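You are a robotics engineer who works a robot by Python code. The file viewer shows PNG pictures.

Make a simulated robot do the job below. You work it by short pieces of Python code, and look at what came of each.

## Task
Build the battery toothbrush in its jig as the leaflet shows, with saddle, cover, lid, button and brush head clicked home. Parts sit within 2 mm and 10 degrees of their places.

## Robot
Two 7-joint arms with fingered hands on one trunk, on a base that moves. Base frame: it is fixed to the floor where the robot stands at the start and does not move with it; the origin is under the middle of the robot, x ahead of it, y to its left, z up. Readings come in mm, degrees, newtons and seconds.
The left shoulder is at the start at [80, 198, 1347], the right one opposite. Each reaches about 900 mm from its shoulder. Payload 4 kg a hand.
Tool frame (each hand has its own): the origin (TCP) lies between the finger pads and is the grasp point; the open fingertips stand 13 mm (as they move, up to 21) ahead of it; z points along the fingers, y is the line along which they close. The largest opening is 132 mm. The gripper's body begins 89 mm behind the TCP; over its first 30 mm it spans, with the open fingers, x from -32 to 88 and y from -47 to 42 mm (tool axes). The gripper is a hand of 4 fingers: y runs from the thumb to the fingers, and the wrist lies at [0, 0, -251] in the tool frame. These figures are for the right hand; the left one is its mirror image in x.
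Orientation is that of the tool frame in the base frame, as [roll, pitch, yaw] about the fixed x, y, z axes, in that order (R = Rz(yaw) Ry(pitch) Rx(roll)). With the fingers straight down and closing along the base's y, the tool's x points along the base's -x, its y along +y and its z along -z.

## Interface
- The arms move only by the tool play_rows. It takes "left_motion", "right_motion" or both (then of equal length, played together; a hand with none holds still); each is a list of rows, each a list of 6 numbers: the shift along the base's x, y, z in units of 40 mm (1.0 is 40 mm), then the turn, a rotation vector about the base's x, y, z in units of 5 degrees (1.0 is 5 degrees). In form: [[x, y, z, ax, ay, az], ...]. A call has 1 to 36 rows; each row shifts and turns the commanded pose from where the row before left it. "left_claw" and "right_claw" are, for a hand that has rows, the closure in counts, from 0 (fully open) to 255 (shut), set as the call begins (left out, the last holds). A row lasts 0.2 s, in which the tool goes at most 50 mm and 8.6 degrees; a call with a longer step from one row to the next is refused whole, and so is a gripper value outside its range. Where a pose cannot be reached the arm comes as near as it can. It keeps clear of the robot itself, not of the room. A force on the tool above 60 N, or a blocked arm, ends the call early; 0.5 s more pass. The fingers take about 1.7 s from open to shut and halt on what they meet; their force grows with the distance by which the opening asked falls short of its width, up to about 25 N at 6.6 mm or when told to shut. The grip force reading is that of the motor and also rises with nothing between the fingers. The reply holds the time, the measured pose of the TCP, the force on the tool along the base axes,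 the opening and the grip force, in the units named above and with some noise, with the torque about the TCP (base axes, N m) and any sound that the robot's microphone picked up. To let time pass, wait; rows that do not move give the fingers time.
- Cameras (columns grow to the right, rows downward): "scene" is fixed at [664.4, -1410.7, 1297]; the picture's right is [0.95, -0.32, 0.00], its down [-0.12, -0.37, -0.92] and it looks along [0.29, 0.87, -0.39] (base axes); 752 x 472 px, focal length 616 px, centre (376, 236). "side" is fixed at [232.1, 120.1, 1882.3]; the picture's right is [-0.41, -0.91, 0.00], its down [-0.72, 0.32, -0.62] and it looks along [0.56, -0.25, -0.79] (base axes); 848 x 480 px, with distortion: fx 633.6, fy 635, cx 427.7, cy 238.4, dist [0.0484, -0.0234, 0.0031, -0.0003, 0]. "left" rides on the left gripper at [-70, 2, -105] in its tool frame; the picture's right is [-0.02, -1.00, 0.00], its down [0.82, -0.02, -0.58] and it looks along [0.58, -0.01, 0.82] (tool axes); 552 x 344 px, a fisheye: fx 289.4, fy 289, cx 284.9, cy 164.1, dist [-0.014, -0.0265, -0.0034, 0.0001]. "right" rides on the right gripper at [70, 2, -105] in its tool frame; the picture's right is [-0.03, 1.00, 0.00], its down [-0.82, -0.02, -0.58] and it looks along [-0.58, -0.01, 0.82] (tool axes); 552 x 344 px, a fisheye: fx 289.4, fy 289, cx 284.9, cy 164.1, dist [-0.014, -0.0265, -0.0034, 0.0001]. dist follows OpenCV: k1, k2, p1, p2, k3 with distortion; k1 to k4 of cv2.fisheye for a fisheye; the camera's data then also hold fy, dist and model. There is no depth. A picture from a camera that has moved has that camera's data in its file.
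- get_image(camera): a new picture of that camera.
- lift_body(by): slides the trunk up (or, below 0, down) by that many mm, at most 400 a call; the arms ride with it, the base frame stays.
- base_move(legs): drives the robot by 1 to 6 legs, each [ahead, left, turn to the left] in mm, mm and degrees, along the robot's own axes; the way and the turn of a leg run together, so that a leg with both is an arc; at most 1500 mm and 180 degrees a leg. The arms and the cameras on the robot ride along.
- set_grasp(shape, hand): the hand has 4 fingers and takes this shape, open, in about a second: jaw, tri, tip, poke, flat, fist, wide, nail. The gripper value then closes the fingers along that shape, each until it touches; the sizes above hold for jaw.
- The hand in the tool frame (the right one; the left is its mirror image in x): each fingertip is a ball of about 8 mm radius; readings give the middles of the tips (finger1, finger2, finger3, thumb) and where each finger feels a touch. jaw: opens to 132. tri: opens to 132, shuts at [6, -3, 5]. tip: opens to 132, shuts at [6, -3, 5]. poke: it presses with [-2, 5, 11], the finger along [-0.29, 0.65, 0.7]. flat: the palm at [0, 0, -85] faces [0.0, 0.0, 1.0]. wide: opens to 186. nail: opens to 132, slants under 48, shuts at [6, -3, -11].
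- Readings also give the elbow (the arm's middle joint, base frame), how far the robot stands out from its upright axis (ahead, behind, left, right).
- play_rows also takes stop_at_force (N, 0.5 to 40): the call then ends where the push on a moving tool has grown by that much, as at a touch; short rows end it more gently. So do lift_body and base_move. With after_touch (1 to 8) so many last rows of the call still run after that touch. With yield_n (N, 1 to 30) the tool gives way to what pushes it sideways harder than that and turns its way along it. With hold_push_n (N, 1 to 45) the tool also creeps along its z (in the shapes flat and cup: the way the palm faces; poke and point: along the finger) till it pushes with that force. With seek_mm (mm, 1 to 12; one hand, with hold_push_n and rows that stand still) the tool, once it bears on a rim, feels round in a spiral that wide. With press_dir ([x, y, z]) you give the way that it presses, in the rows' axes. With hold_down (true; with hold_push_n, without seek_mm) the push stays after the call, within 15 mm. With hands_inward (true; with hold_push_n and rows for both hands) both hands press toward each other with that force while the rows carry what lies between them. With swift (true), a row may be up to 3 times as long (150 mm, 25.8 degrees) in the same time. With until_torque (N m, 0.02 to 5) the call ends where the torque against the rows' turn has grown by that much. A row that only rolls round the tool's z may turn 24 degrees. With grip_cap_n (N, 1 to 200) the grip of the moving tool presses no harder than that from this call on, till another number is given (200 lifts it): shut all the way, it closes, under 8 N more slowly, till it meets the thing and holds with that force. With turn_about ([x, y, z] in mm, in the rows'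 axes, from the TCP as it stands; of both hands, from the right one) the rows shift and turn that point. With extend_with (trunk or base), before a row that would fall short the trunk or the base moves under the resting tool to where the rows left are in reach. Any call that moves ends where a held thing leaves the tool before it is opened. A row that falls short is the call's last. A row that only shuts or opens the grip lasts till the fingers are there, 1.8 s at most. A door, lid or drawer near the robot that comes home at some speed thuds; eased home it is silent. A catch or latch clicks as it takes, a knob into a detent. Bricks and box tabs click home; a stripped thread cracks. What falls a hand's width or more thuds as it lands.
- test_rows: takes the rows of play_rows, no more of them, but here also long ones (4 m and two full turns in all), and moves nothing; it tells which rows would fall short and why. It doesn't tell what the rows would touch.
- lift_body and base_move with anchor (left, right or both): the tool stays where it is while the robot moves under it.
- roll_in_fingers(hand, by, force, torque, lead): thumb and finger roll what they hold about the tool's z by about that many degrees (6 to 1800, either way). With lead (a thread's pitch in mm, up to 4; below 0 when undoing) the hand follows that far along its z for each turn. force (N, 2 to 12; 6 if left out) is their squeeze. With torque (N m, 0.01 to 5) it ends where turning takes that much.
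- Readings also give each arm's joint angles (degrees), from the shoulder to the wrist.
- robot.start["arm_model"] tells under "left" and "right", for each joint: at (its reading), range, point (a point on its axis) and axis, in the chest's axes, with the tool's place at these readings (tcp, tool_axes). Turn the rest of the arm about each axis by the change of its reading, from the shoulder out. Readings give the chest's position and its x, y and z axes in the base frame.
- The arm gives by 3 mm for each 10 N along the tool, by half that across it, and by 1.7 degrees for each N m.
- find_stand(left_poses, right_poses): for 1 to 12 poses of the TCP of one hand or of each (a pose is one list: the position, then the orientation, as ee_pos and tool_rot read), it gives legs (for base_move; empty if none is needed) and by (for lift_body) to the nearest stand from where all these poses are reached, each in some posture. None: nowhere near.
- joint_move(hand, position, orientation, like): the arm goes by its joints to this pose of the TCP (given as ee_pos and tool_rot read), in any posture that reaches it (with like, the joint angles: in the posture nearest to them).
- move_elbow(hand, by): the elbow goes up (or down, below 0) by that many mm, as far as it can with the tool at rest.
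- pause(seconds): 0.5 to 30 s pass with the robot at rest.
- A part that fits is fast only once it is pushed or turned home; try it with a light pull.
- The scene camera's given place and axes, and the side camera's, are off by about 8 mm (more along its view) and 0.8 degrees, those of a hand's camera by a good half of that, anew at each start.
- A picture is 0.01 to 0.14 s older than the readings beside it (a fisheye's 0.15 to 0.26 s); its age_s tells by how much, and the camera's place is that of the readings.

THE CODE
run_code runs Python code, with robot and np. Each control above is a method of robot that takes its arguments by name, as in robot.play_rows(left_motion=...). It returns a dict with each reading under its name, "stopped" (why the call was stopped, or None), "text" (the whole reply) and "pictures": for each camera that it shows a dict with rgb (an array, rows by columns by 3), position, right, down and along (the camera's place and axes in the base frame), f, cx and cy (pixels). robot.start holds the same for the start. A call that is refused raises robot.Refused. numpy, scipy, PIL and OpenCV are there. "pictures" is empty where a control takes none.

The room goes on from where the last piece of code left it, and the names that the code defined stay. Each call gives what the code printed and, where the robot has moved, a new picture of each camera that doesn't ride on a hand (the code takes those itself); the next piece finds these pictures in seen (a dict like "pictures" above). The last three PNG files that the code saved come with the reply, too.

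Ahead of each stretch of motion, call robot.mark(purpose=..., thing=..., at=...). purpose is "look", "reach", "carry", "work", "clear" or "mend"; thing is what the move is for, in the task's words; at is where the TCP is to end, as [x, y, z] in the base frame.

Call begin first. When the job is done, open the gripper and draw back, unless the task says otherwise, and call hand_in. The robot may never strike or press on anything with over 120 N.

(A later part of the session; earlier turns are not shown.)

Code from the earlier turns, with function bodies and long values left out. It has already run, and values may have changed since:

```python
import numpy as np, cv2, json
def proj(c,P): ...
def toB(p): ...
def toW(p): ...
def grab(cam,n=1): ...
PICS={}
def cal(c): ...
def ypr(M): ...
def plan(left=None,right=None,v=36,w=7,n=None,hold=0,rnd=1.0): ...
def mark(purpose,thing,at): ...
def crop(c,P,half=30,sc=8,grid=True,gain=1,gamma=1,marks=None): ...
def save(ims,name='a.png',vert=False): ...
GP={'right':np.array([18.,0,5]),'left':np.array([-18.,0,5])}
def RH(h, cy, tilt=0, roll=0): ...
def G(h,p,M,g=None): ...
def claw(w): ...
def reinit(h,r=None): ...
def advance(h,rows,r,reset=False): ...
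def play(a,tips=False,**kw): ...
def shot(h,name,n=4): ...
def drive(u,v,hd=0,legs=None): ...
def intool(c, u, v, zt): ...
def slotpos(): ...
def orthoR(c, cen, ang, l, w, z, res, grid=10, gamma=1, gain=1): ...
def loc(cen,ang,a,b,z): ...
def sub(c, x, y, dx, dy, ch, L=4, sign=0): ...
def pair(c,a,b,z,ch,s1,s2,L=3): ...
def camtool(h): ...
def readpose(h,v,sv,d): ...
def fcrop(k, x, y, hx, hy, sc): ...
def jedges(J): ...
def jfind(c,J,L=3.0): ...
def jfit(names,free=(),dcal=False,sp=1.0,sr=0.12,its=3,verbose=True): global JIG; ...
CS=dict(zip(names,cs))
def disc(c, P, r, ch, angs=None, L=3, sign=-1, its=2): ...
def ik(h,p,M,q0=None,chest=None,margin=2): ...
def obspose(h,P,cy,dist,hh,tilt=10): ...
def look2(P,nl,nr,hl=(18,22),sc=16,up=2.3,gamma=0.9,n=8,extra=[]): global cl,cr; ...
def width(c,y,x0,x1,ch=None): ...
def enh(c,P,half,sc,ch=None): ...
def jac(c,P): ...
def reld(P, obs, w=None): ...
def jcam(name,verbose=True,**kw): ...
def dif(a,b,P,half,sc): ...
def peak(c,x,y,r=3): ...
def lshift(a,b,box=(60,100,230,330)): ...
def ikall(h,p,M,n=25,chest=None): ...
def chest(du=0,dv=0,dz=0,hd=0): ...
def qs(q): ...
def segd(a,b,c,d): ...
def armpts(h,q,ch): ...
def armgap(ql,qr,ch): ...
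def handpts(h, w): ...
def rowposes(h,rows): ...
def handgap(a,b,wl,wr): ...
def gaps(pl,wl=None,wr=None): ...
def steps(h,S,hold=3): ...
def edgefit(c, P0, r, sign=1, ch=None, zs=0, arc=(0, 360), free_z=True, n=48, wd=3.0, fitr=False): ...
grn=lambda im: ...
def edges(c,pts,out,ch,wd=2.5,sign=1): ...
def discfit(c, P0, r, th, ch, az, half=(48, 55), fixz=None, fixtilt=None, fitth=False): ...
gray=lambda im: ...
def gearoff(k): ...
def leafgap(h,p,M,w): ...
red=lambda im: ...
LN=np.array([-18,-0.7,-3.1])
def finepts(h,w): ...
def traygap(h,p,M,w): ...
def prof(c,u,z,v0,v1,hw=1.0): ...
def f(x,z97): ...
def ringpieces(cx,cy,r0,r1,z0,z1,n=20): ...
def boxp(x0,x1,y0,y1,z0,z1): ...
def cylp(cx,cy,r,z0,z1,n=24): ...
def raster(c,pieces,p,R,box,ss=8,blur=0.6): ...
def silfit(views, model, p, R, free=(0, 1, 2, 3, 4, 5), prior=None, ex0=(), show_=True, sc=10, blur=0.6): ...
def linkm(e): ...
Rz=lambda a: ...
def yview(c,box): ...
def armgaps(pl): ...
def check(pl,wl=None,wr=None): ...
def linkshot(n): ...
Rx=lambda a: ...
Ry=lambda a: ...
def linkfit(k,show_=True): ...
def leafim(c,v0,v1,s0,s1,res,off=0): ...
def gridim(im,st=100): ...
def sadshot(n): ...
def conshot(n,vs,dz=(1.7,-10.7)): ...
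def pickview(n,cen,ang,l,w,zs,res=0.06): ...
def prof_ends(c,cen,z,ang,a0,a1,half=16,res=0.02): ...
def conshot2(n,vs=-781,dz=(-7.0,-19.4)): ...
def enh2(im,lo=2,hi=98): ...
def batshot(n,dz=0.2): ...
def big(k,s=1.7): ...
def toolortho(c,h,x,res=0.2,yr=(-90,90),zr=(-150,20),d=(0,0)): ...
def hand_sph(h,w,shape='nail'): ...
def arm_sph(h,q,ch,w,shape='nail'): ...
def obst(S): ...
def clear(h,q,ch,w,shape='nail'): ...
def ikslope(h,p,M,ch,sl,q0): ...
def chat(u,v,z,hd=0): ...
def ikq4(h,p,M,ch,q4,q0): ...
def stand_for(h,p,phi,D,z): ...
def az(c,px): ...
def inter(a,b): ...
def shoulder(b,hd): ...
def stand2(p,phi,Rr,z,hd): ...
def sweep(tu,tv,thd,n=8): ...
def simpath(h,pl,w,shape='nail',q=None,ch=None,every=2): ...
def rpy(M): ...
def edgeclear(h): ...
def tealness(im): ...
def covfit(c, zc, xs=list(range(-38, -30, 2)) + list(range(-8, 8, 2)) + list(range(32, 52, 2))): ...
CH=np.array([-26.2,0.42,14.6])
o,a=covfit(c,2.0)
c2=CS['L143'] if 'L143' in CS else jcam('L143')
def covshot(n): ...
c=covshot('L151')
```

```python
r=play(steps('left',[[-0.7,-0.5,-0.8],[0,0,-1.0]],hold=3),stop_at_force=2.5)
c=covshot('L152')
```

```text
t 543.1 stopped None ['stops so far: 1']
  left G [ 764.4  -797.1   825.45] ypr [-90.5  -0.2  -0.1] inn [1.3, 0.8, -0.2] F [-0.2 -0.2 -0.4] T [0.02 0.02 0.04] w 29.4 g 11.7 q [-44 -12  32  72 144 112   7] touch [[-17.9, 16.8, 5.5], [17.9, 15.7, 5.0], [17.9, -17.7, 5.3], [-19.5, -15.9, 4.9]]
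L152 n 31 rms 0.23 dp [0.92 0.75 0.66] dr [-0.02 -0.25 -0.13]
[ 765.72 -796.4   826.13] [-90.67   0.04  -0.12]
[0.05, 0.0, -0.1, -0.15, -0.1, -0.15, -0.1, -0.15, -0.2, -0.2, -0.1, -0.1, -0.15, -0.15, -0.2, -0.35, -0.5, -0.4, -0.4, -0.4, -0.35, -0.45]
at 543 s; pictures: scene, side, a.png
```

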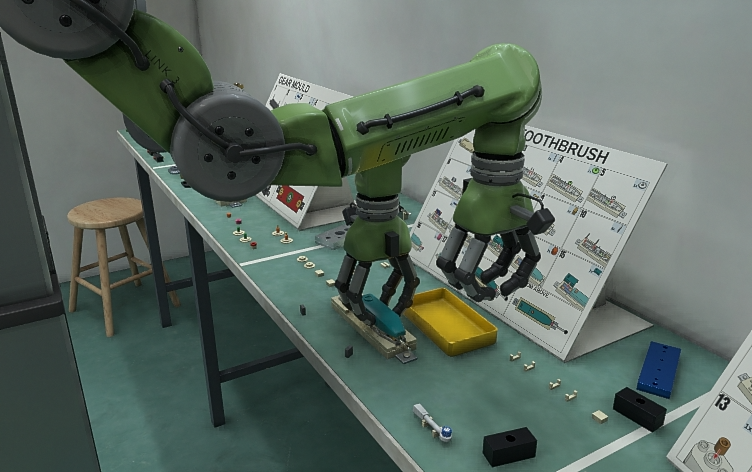

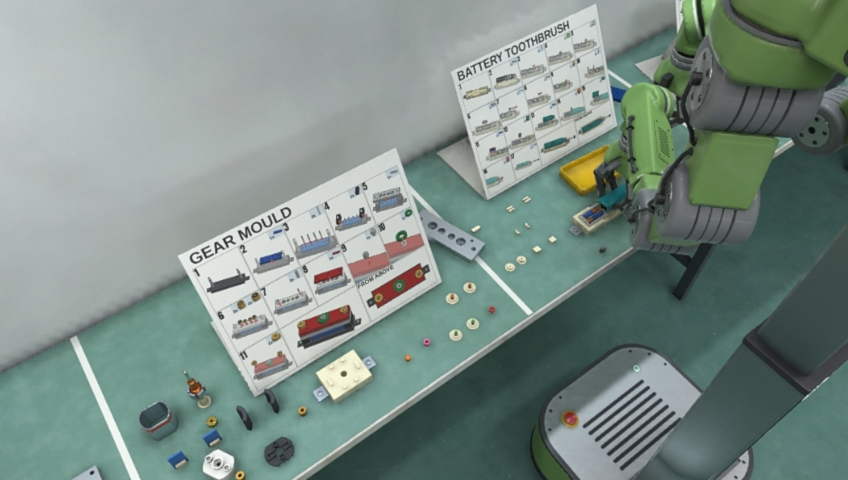

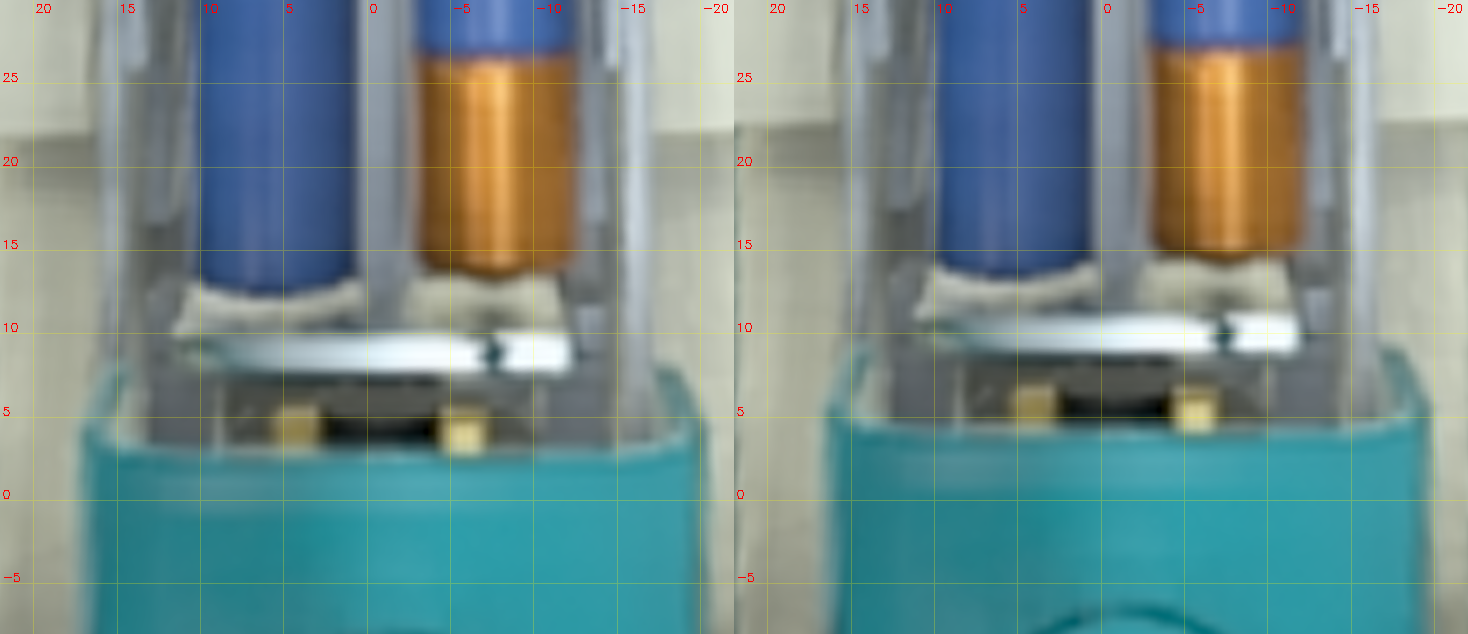

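```python
r=play(steps('left',[[-0.8,-0.7,-0.3]],hold=3),stop_at_force=2.5)
c=covshot('L153')
```

```text
t 544.1 stopped None ['stops so far: 1']
  left G [ 763.5  -797.97  825.19] ypr [-90.6  -0.2  -0.1] inn [-0.5, -0.8, 0.2] F [-0.4  0.  -0.2] T [ 0.    0.   -0.02] w 29.4 g 12.0 q [-44 -12  32  72 144 112   7] touch [[-18.0, 16.6, 4.7], [17.6, 16.6, 5.3], [18.2, -17.0, 5.3], [-18.8, -15.6, 5.2]]
L153 n 27 rms 0.2 dp [0.27 0.62 0.95] dr [-0.01 -0.02 -0.08]
[ 763.75 -797.36  826.15] [-90.65  -0.2   -0.09]
[0.0, 0.0, -0.05, -0.05, -0.05, -0.05, 0.0, -0.15, -0.2, -0.2, -0.1, -0.1, -0.15, -0.15, -0.2, -0.35, -0.5, -0.4, -0.4, -0.4, -0.4, -0.5]
at 544 s; pictures: scene, side, a.png
```

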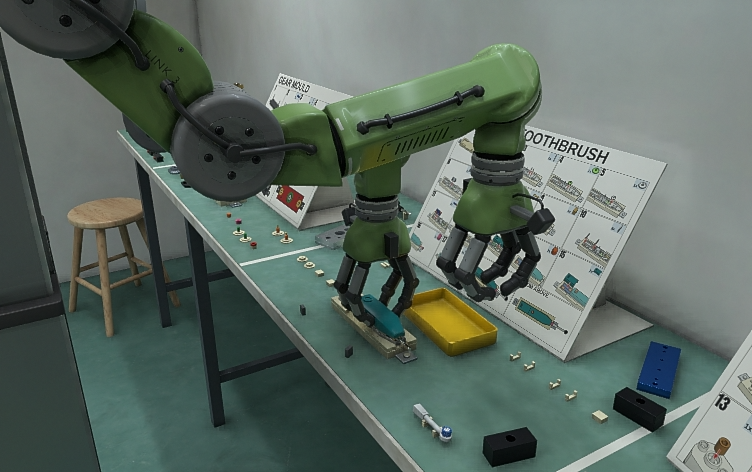

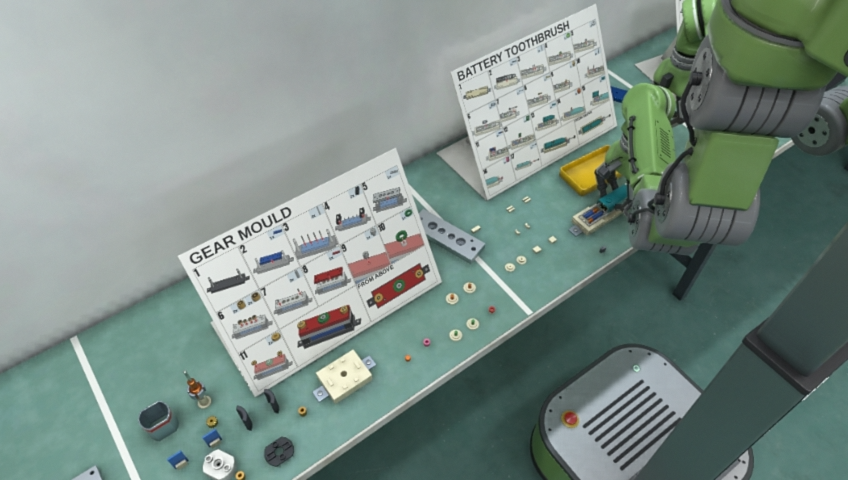

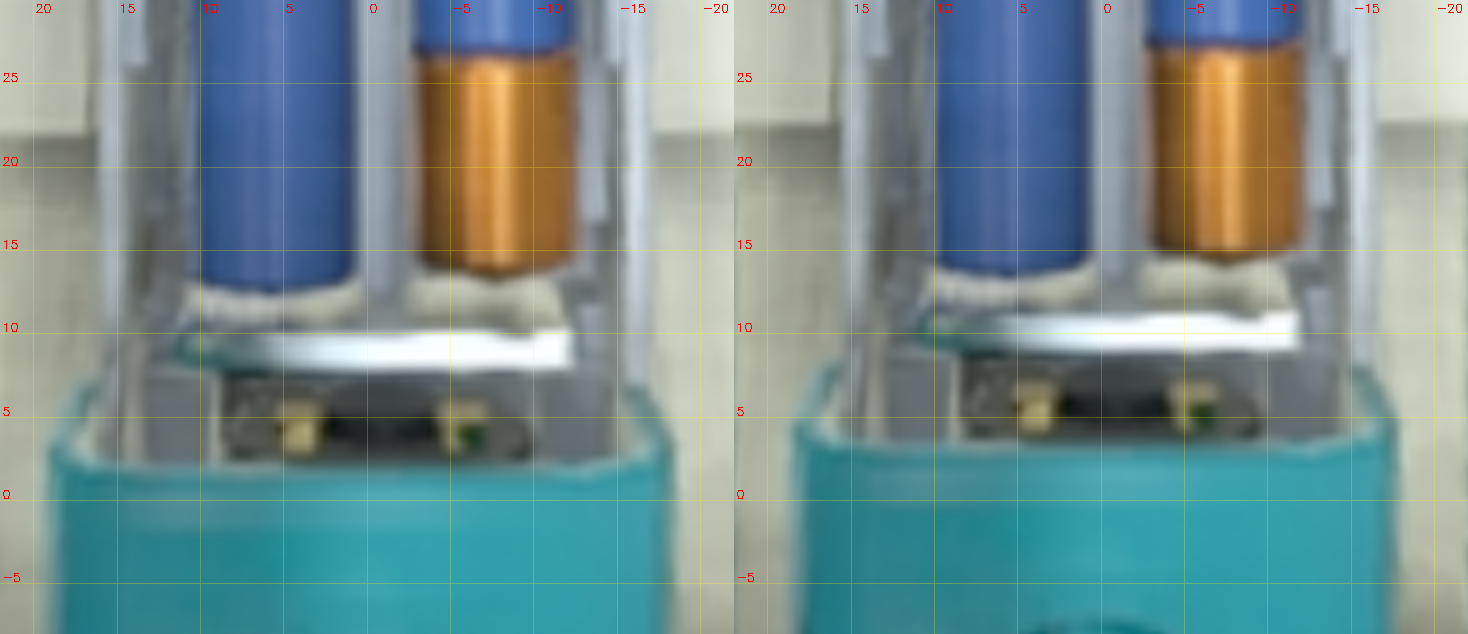

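```python
r=play(steps('left',[[0.2,0.2,-1.2]],hold=3),stop_at_force=2.5)
c=covshot('L154')
```

```text
t 545.1 stopped None ['stops so far: 1']
  left G [ 763.95 -797.76  824.14] ypr [-90.6  -0.2  -0.1] inn [1.3, 0.0, 0.8] F [-0.1 -0.5 -0.2] T [0. 0. 0.] w 29.4 g 12.2 q [-44 -12  32  72 144 112   7] touch [[-18.1, 16.7, 4.8], [18.1, 16.1, 5.2], [18.2, -16.5, 5.1], [-19.4, -16.1, 4.4]]
L154 n 28 rms 0.17 dp [1.28 0.62 0.7 ] dr [ 0.07 -0.12 -0.18]
[ 765.32 -797.    824.78] [-90.76  -0.11  -0.03]
[0.0, 0.0, -0.1, -0.1, -0.05, -0.05, 0.0, -0.1, -0.2, -0.25, -0.15, -0.1, -0.2, -0.2, -0.2, -0.3, -0.4, -0.35, -0.4, -0.35, -0.4, -0.45]
at 545 s; pictures: scene, side, a.png
```

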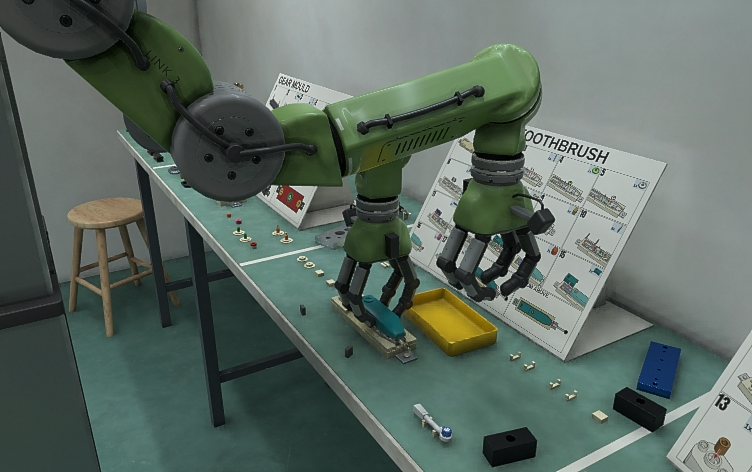

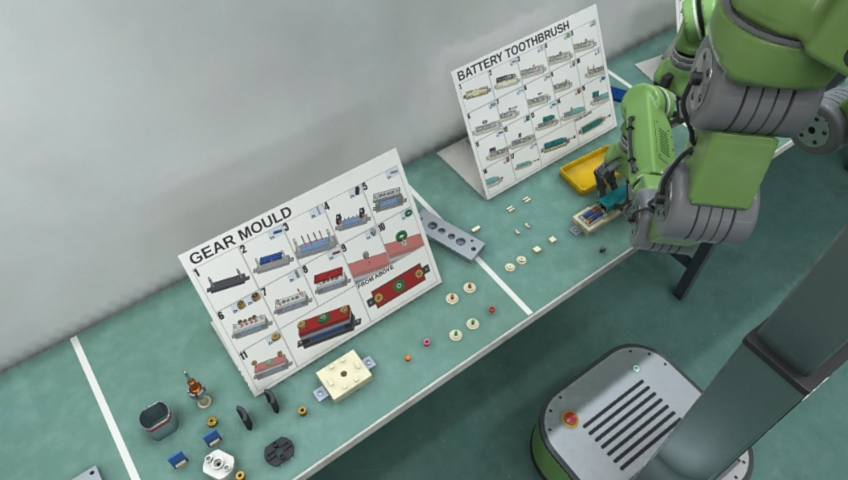

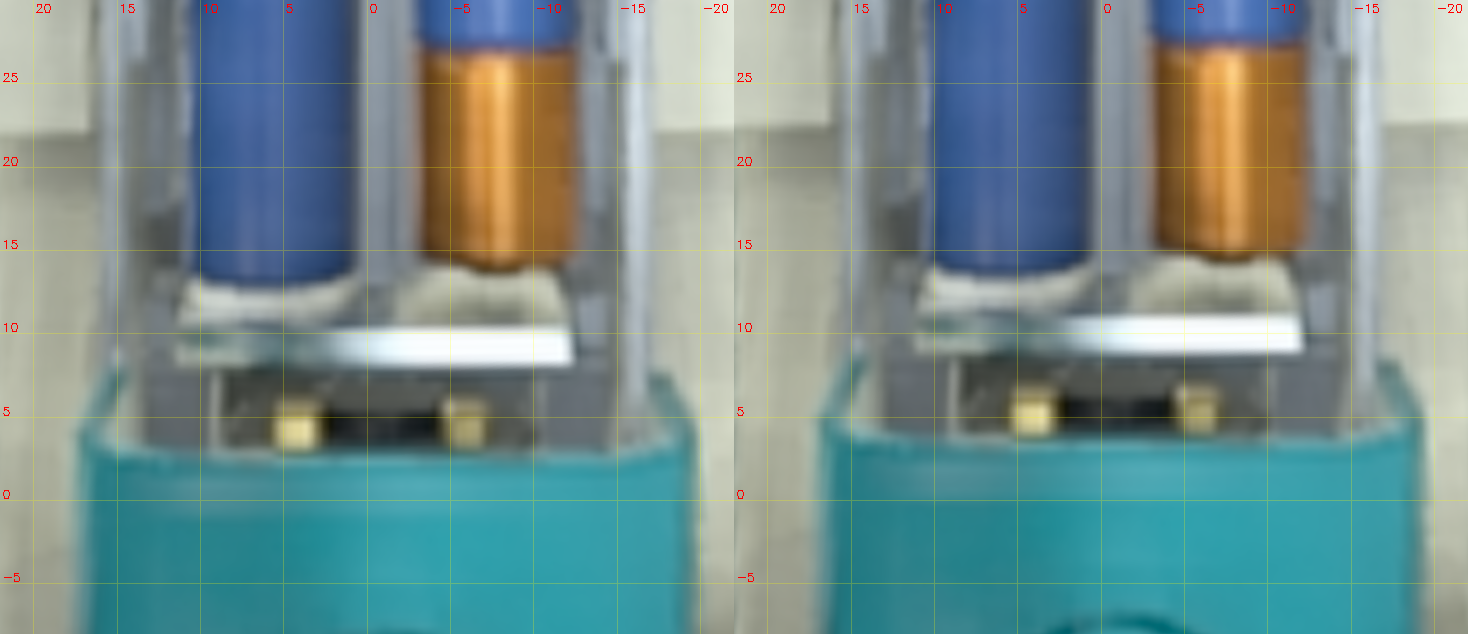

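```python
r=play(steps('left',[[-0.4,0,-0.9],[0,0,-0.9],[0,0,-0.9],[0,0,-0.9]],hold=3),stop_at_force=4)
c=covshot('L155')
```

```text
t 546.8 stopped stopped in row 6 (left hand): the force on the tool changed by as much as was asked; the commanded pose now lies on the row's line, as far along as the tool got ['stops so far: 1', "stopped in row 6 (left hand): the force on the tool changed by as much as was asked; the commanded pose now lies on the row's line, as far along as the tool got"]
  left G [ 764.55 -797.68  822.5 ] ypr [-90.6  -0.2   0. ] inn ([1.0, 0.0, 0.6], 'reset') F [-0.3  0.   4.2] T [-0.   -0.01 -0.02] w 29.4 g 12.1 q [-44 -12  32  72 144 112   8] touch [[-17.9, 17.0, 3.9], [18.6, 16.1, 5.3], [17.9, -17.0, 4.6], [-18.8, -16.6, 4.9]]
L155 n 29 rms 0.17 dp [0.18 0.51 0.61] dr [-0.05 -0.03 -0.07]
[ 764.73 -797.27  823.15] [-90.68  -0.16  -0.05]
[0.1, 0.05, 0.05, 0.0, -0.05, 0.0, 0.05, 0.0, -0.1, -0.1, -0.05, -0.05, -0.15, -0.15, -0.2, -0.35, -0.35, -0.3, -0.4, -0.3, -0.55, -0.55]
at 547 s; pictures: scene, side, a.png
```

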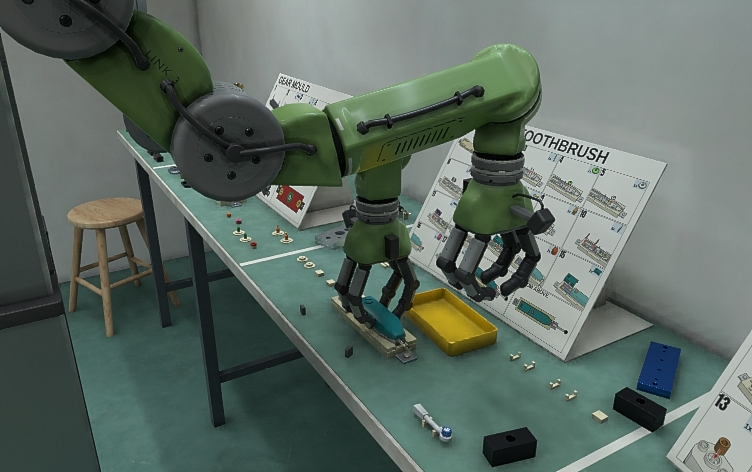

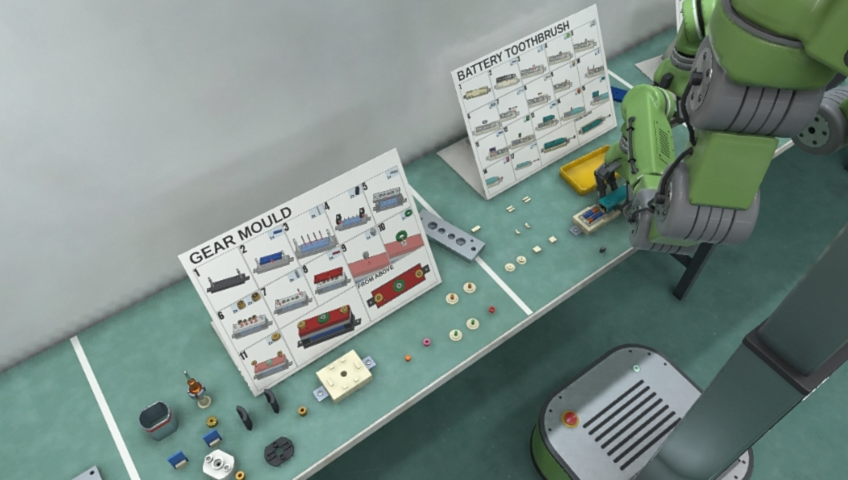

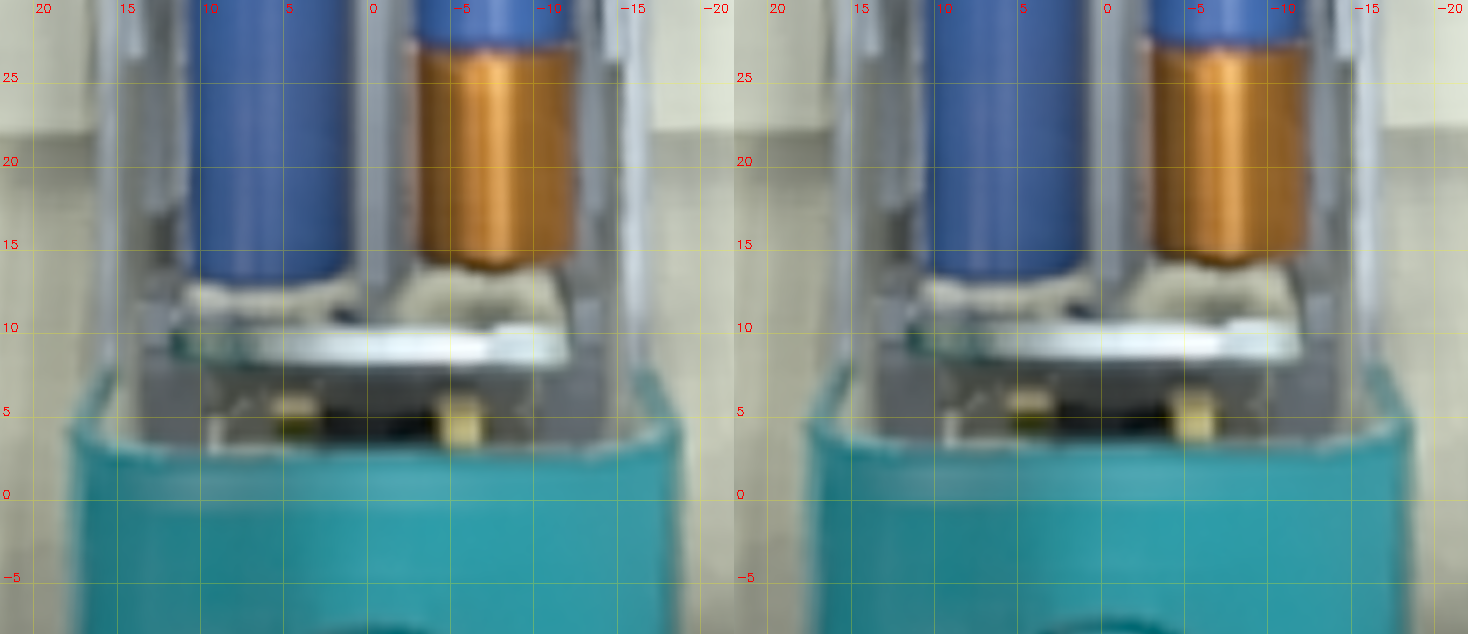

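```python
mark('work','cover',(764.6,-823.4,835))
r=play(steps('left',[[0,0,-0.7]]*4,hold=2),stop_at_force=10,grip_cap_n=22,left_claw=255)
c=covshot('L156')
```

```text
t 548.2 stopped None ['stops so far: 1']
  left G [ 764.49 -797.56  820.12] ypr [-90.6  -0.2   0. ] inn [0.2, -0.7, 1.3] F [-0.7  0.9  5.6] T [ 0.03 -0.01  0.02] w 29.4 g 21.7 q [-44 -11  31  71 144 111   8] touch [[-18.8, 17.3, 4.3], [17.7, 15.2, 4.1], [18.2, -16.8, 4.1], [-19.0, -15.8, 4.6]]
L156 n 30 rms 0.18 dp [ 0.37 -0.1   1.95] dr [ 0.01 -0.09 -0.03]
[ 765.02 -797.63  822.05] [-90.65  -0.1    0.02]
[0.35, 0.25, 0.15, 0.1, 0.2, 0.1, 0.15, 0.1, 0.1, -0.1, -0.1, -0.1, -0.25, -0.25, -0.25, -0.35, -0.45, -0.4, -0.5, -0.5, -0.55, -0.65]
at 548 s; pictures: scene, side, a.png
```

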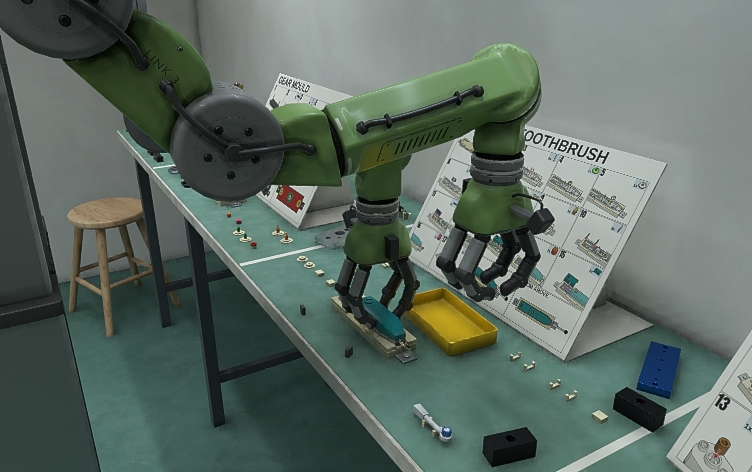

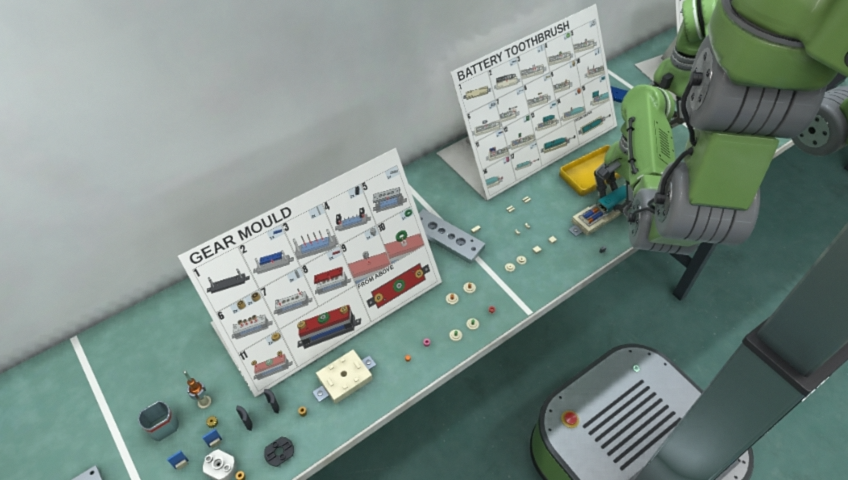

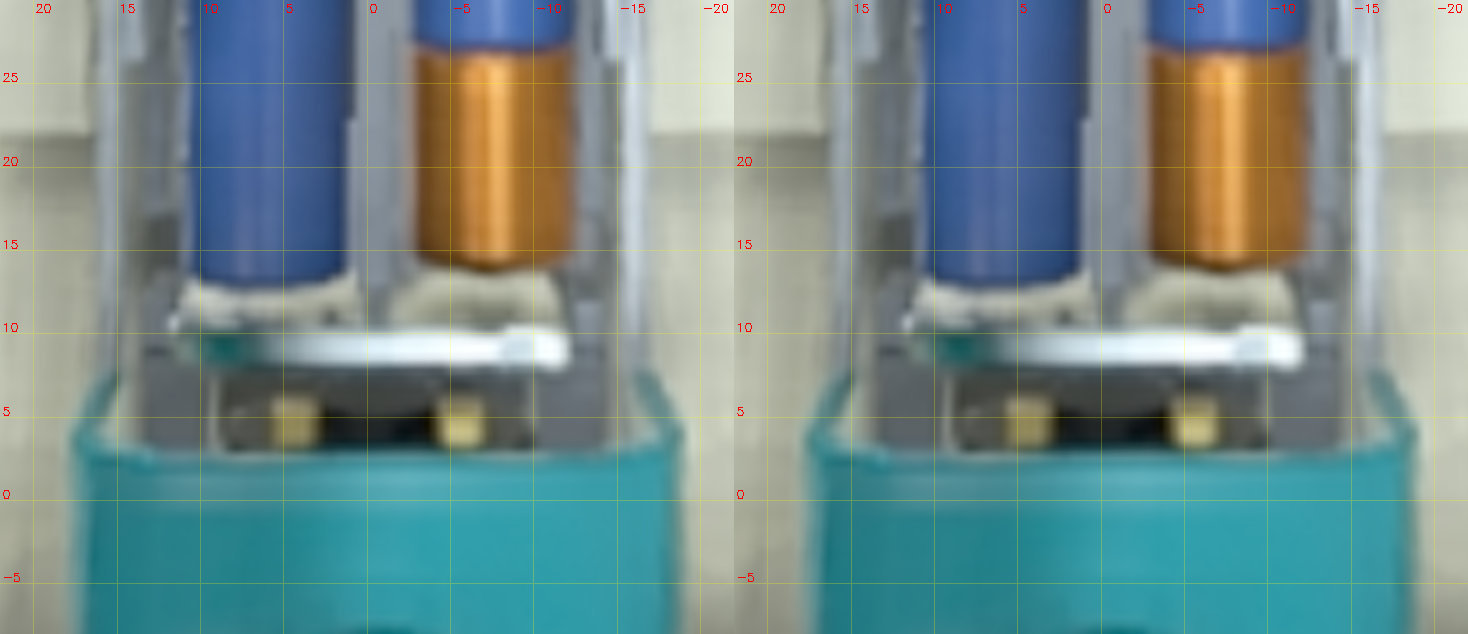

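```python
r=play(steps('left',[[0,0,-0.8]]*6,hold=2),stop_at_force=10)
c=covshot('L157');print(r['text'])
```

```text
t 550.0 stopped None ['heard: snap', 'stops so far: 1']
  left G [ 764.34 -797.19  817.59] ypr [-90.6  -0.2   0. ] inn [0.2, -1.0, 2.5] F [-1.8  3.3 13.2] T [ 0.08  0.   -0.01] w 29.4 g 21.9 q [-44 -11  31  71 144 111   8] touch [[-17.7, 17.5, 4.0], [18.6, 16.5, 3.5], [18.9, -16.1, 4.1], [-18.7, -16.1, 5.3]]
L157 n 31 rms 0.19 dp [ 0.28 -0.37  2.98] dr [-0.1  -0.2  -0.04]
L157 n 32 rms 0.24 dp [ 0.68 -0.54  3.23] dr [-0. -0. -0.]
[ 765.02 -797.72  820.82] [-90.62  -0.19   0.  ]
[0.35, 0.4, 0.35, 0.25, 0.25, 0.35, 0.2, 0.15, 0.15, 0.2, 0.1, 0.0, 0.0, -0.15, -0.2, -0.25, -0.3, -0.4, -0.3, -0.35, -0.4, -0.25]
time: 550.0
left_ee_pos: [919.6, -646.8, 834.4]
left_tool_rot: [180.0, -0.3, -78.6]
left_ft_force: [-3.0, 2.4, 12.9]
left_mean force: [-2.42, 2.91, 13.22]
left_ft_torque: [0.08, 0.02, -0.01]
left_width: 29.4
left_grip_force: 21.9
left_shape: jaw
left_fingertips: [[-17.5, 22.6, 4.1], [17.9, 21.1, 3.4], [17.9, -21.6, 4.1], [-19.7, -21.0, 5.1]]
left_touch: [[-17.7, 17.5, 4.0], [18.6, 16.5, 3.5], [18.9, -16.1, 4.1], [-18.7, -16.1, 5.3]]
left_joint angles: [-44.3, -11.1, 31.0, 71.2, 144.2, 110.9, 7.9]
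left_elbow: [663.5, -482.3, 1113.1]
right_ee_pos: [1010.6, -805.1, 931.8]
right_tool_rot: [-179.9, 0.2, -77.9]
right_ft_force: [-0.5, -0.5, -0.1]
right_mean force: [0.47, 0.04, -0.15]
right_ft_torque: [0.02, 0.0, 0.01]
right_width: 9.4
right_grip_force: 0.1
right_shape: nail
right_fingertips: [[18.2, 12.5, -11.5], [-18.1, 13.5, -10.9], [-19.0, -12.5, -10.5], [17.9, -12.6, -10.6]]
right_joint angles: [6.1, -35.5, 63.5, 73.4, 135.5, 126.5, -51.1]
right_elbow: [705.0, -836.9, 1159.6]
left joints allow a turn about the tool's z of: [180.0, -160.0]
trunk travel left (down, up): [-836.0, 4.0]
robot x, y, heading: [570.0, -662.1, 11.5]
stands out: [465.0, 275.0, 301.0, 326.0]
chest position: [573.9, -660.4, 1426.0]
chest axes: [[0.9789, 0.2044, 0.0], [-0.2044, 0.9789, 0.0], [0.0, 0.0, 1.0]]
heard: snap
stops so far: 1
at 550 s; pictures: scene, side, a.png
```

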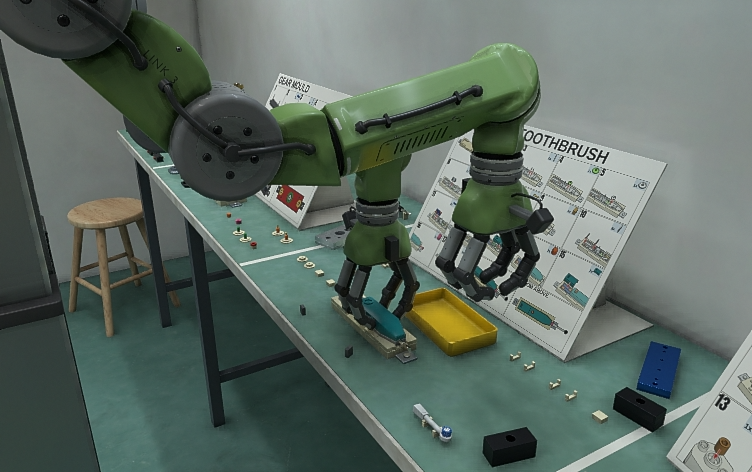

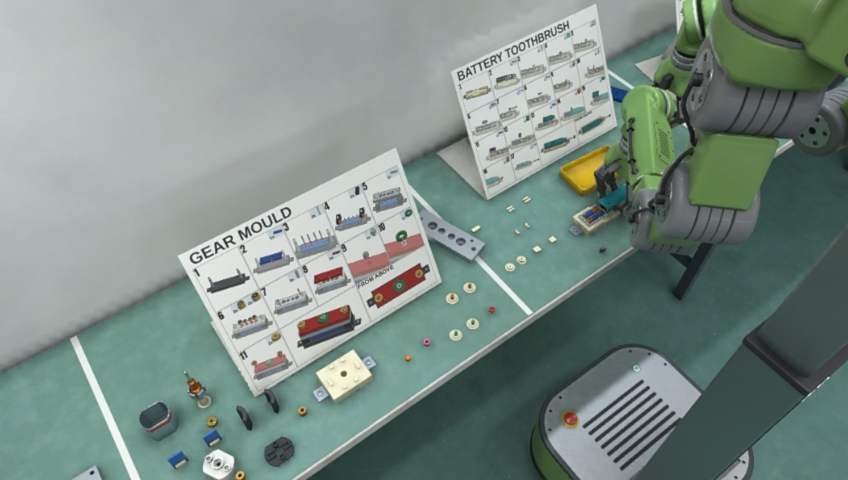

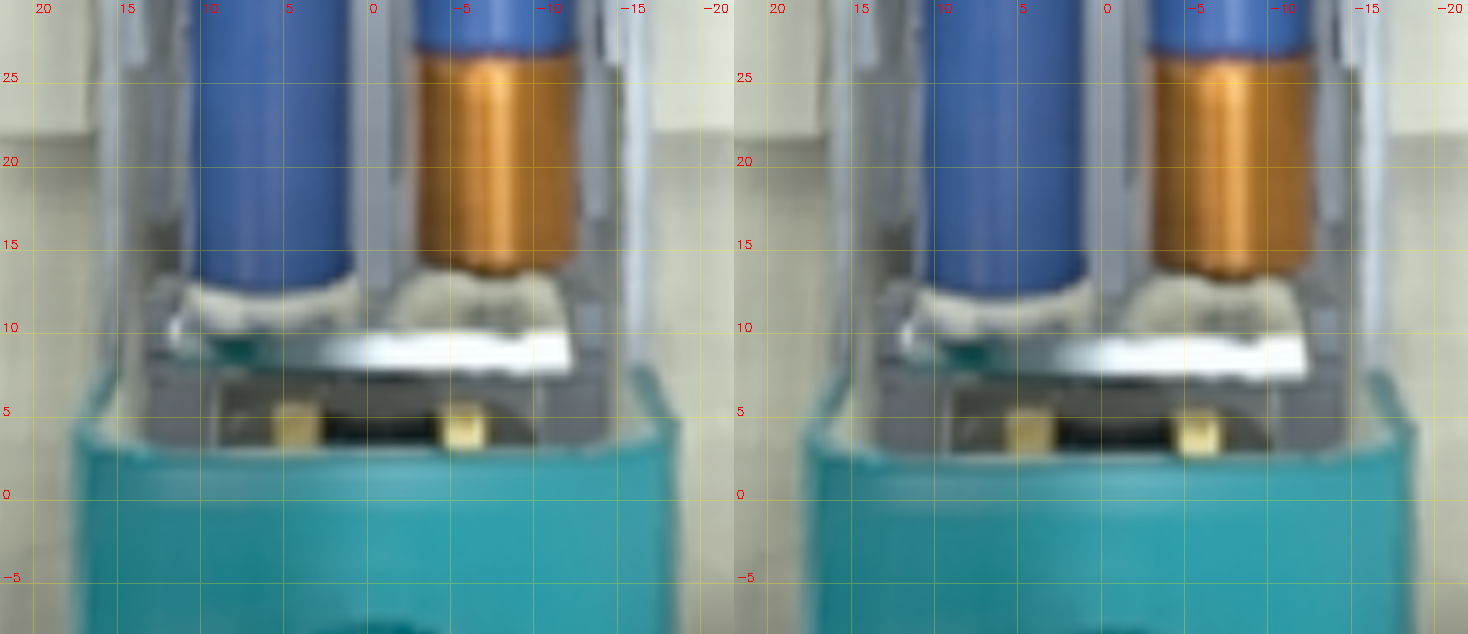

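```python
s=grab('side',8);PICS['S2']=s
save([orthoR(s,(0,0),0,(650,850),(-400,-80),803,0.25,grid=20,gamma=0.9)],'a.png')
c=cal(PICS['L144']);save([crop(c,(735,-282,805),22,10),crop(cal(PICS['L145']),(735,-282,805),22,10)],'b.png')
for k,v in PICS.items():
    if k[0] in 'LR' and 'position' in v and 'cam' in v and v['cam'] in('left','right'):
        p=toB(v['position']);d=np.linalg.norm(p-[729,-234,805])
        if d<330:
            uv=proj(cal(v),toW(np.array([729,-234,805.])))[0]
            if 0<uv[0]<552 and 0<uv[1]<344: print(k,p.round(),round(d),uv.round())
```

```text
crop origin 501 104 scale 10
crop origin 525 128 scale 10
L14 [ 773. -476.  920.] 271 [265.  55.]
L15 [ 771. -476.  901.] 264 [278. 127.]
L16 [ 771. -476.  901.] 264 [278. 127.]
L17 [ 771. -476.  915.] 269 [269.  76.]
L46 [ 782. -475.  888.] 261 [289. 174.]
L47 [ 782. -473.  889.] 259 [283. 161.]
L48 [ 782. -473.  889.] 259 [283. 161.]
L49 [ 783. -473.  902.] 263 [263. 112.]
L56 [ 773. -531.  910.] 318 [258.  24.]
L57 [ 773. -531.  896.] 314 [265.  62.]
L58 [ 773. -531.  896.] 314 [265.  62.]
L59 [ 773. -531.  909.] 318 [258.  24.]
L144 [ 669. -482.  969.] 303 [551. 126.]
at 550 s; pictures: a.png, b.png
```

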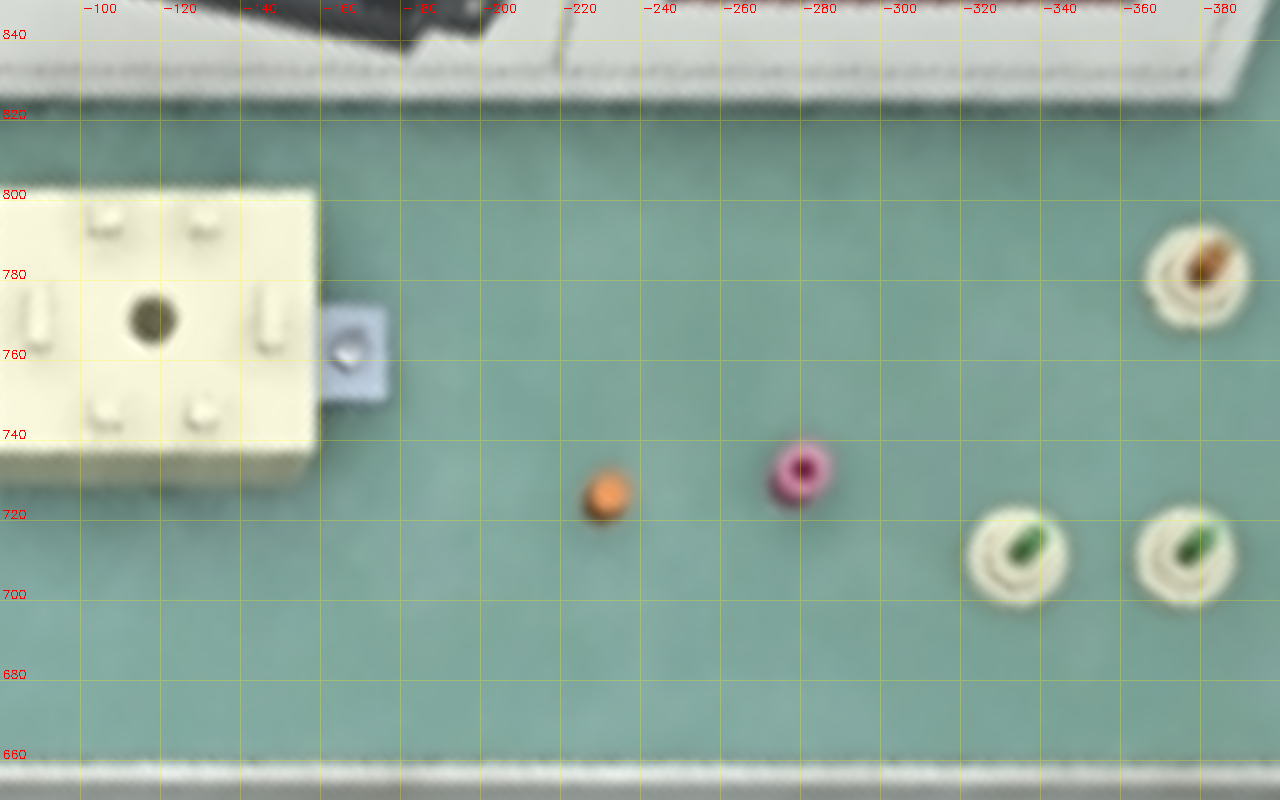

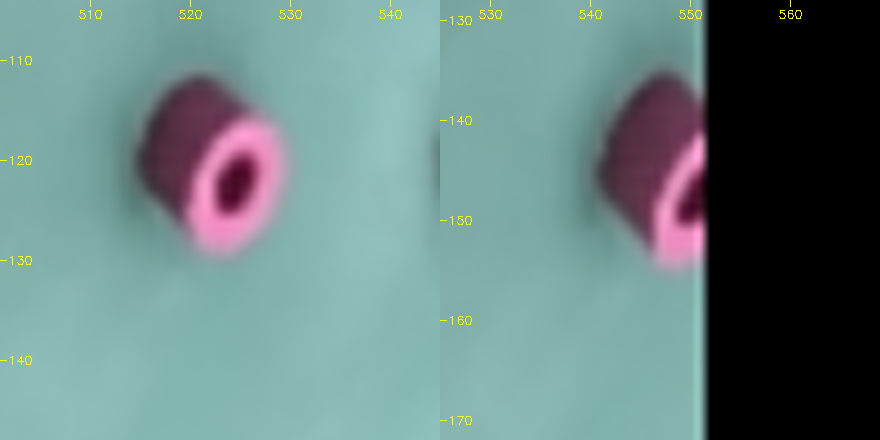

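```python
mark('clear','cover',(765,-823,872))
r=play(steps('left',[[0,0,2.5],[0,0,2.5]],hold=0))
r=play(steps('left',[[0,0,0],[0,0,3],[0,0,10],[0,0,12],[0,0,8]],hold=2),left_claw=claw(46),tips=True)
reinit('left')
shot('left','L158',8);c=jcam('L158');p,M=c['tool'];print(p,ypr(M))
save([big('L158',2)],'a.png')
save([orthoR(c,(764.6,-790),90,(-110,36),(-28,28),z,0.14,grid=10,gamma=0.8) for z in (822,838,840)],'b.png')
GP['left']=LN
Mb=RH('left',240,0)
pl=plan(left=[G('left',(762,-700,885),RH('left',120,0)),G('left',(745,-400,885),RH('left',200,0)),G('left',(727,-233,862),Mb)],hold=2)
check(pl,wl=130);q=simpath('left',pl,130,'nail')
q,e=ik('left',*G('left',(727,-233,800),Mb),q);print(qs(q),e)
```

```text
t 550.7 stopped None ['stops so far: 1']
  left G [ 764.55 -797.62  819.98] ypr [-90.6  -0.2   0. ] inn [0.5, -0.9, 0.9] F [-0.3  0.5  4.5] T [ 0.05 -0.02 -0.01] w 29.4 g 22.1 q [-44 -11  31  71 144 111   8] touch [[-18.3, 17.0, 3.9], [17.2, 15.8, 3.3], [17.5, -17.0, 3.7], [-18.6, -16.0, 5.7]]
t 553.4 stopped None ['stops so far: 1']
  left G [ 765.13 -797.55  851.86] ypr [-90.6  -0.2  -0.1] inn [1.0, 0.3, 0.5] F [-0.7 -0.4  0.4] T [-0.01  0.02  0.  ] w 46.7 g 0.1 q [-44 -14  36  74 140 118   4] touch None
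   tips [[-18.2, 31.2, 4.6], [18.7, 30.7, 5.7], [18.4, -30.8, 5.4], [-17.9, -31.1, 5.3]]
L158 n 57 rms 0.31 dp [0.5  0.41 0.33] dr [-0.06  0.02 -0.08]
[ 766.15 -823.32  867.12] [-90.69  -0.29  -0.16]
26 rows; every row is in reach
 hands 89 arms (180, '  57    2   26   67  142  115   55', '   6  -35   64   73  135  127  -51')
  left tray 40.2 leaf 35
0 [ 766. -818.  868.]  -43  -14   36   75  140  119    4 0.0 {'arm_gm': 381, 'arm_tb': 266, 'arm_wall': 327, 'h_gm': 114, 'h_gus': 462, 'h_wall': 293, 'zmin': 1041}
2 [ 768. -775.  874.]  -38  -20   37   80  139  121   10 0.0 {'arm_gm': 372, 'arm_tb': 268, 'arm_wall': 325, 'h_gm': 113, 'h_gus': 432, 'h_wall': 289, 'zmin': 1042}
4 [ 770. -727.  880.]  -31  -25   38   86  138  123   15 0.0 {'arm_gm': 351, 'arm_tb': 270, 'arm_wall': 324, 'h_gm': 117, 'h_gus': 390, 'h_wall': 289, 'zmin': 1044}
6 [ 769. -674.  882.]  -21  -30   39   91  137  123   19 0.0 {'arm_gm': 309, 'arm_tb': 271, 'arm_wall': 325, 'h_gm': 123, 'h_gus': 338, 'h_wall': 295, 'zmin': 1045}
8 [ 768. -619.  882.]  -11  -33   38   94  138  123   22 0.0 {'arm_gm': 268, 'arm_tb': 273, 'arm_wall': 326, 'h_gm': 137, 'h_gus': 295, 'h_wall': 307, 'zmin': 1046}
10 [ 766. -564.  882.]    1  -34   38   95  138  123   24 0.0 {'arm_gm': 232, 'arm_tb': 276, 'arm_wall': 328, 'h_gm': 114, 'h_gus': 250, 'h_wall': 321, 'zmin': 1046}
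12 [ 765. -509.  882.]   13  -33   38   94  138  123   26 0.0 {'arm_gm': 204, 'arm_tb': 288, 'arm_wall': 329, 'h_gm': 75, 'h_gus': 221, 'h_wall': 337, 'zmin': 1046}
14 [ 764. -454.  882.]   24  -30   38   91  137  123   28 0.0 {'arm_gm': 184, 'arm_tb': 309, 'arm_wall': 330, 'h_gm': 76, 'h_gus': 205, 'h_wall': 338, 'zmin': 1044}
16 [ 761. -398.  881.]   34  -25   37   87  137  124   32 0.0 {'arm_gm': 178, 'arm_tb': 337, 'arm_wall': 333, 'h_gm': 83, 'h_gus': 189, 'h_wall': 330, 'zmin': 1043}
18 [ 754. -339.  875.]   43  -18   34   82  138  122   38 0.0 {'arm_gm': 181, 'arm_tb': 374, 'arm_wall': 340, 'h_gm': 43, 'h_gus': 175, 'h_wall': 323, 'zmin': 1040}
20 [ 745. -278.  867.]   51   -9   31   75  139  119   45 0.0 {'arm_gm': 184, 'arm_tb': 410, 'arm_wall': 349, 'h_gm': 38, 'h_gus': 169, 'h_wall': 321, 'zmin': 1039}
22 [ 738. -225.  860.]   56    0   26   68  142  116   54 0.0 {'arm_gm': 188, 'arm_tb': 421, 'arm_wall': 356, 'h_gm': 36, 'h_gus': 182, 'h_wall': 323, 'zmin': 1041}
24 [ 737. -218.  859.]   57    2   26   67  142  115   55 0.0 {'arm_gm': 188, 'arm_tb': 423, 'arm_wall': 358, 'h_gm': 35, 'h_gus': 186, 'h_wall': 323, 'zmin': 1041}
25 [ 737. -218.  859.]   57    2   26   67  142  115   55 0.0 {'arm_gm': 188, 'arm_tb': 423, 'arm_wall': 358, 'h_gm': 35, 'h_gus': 186, 'h_wall': 323, 'zmin': 1041}
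  57    7   17   59  149  100   63 9.537081290264436e-05
at 553 s; pictures: scene, side, a.png, b.png
```

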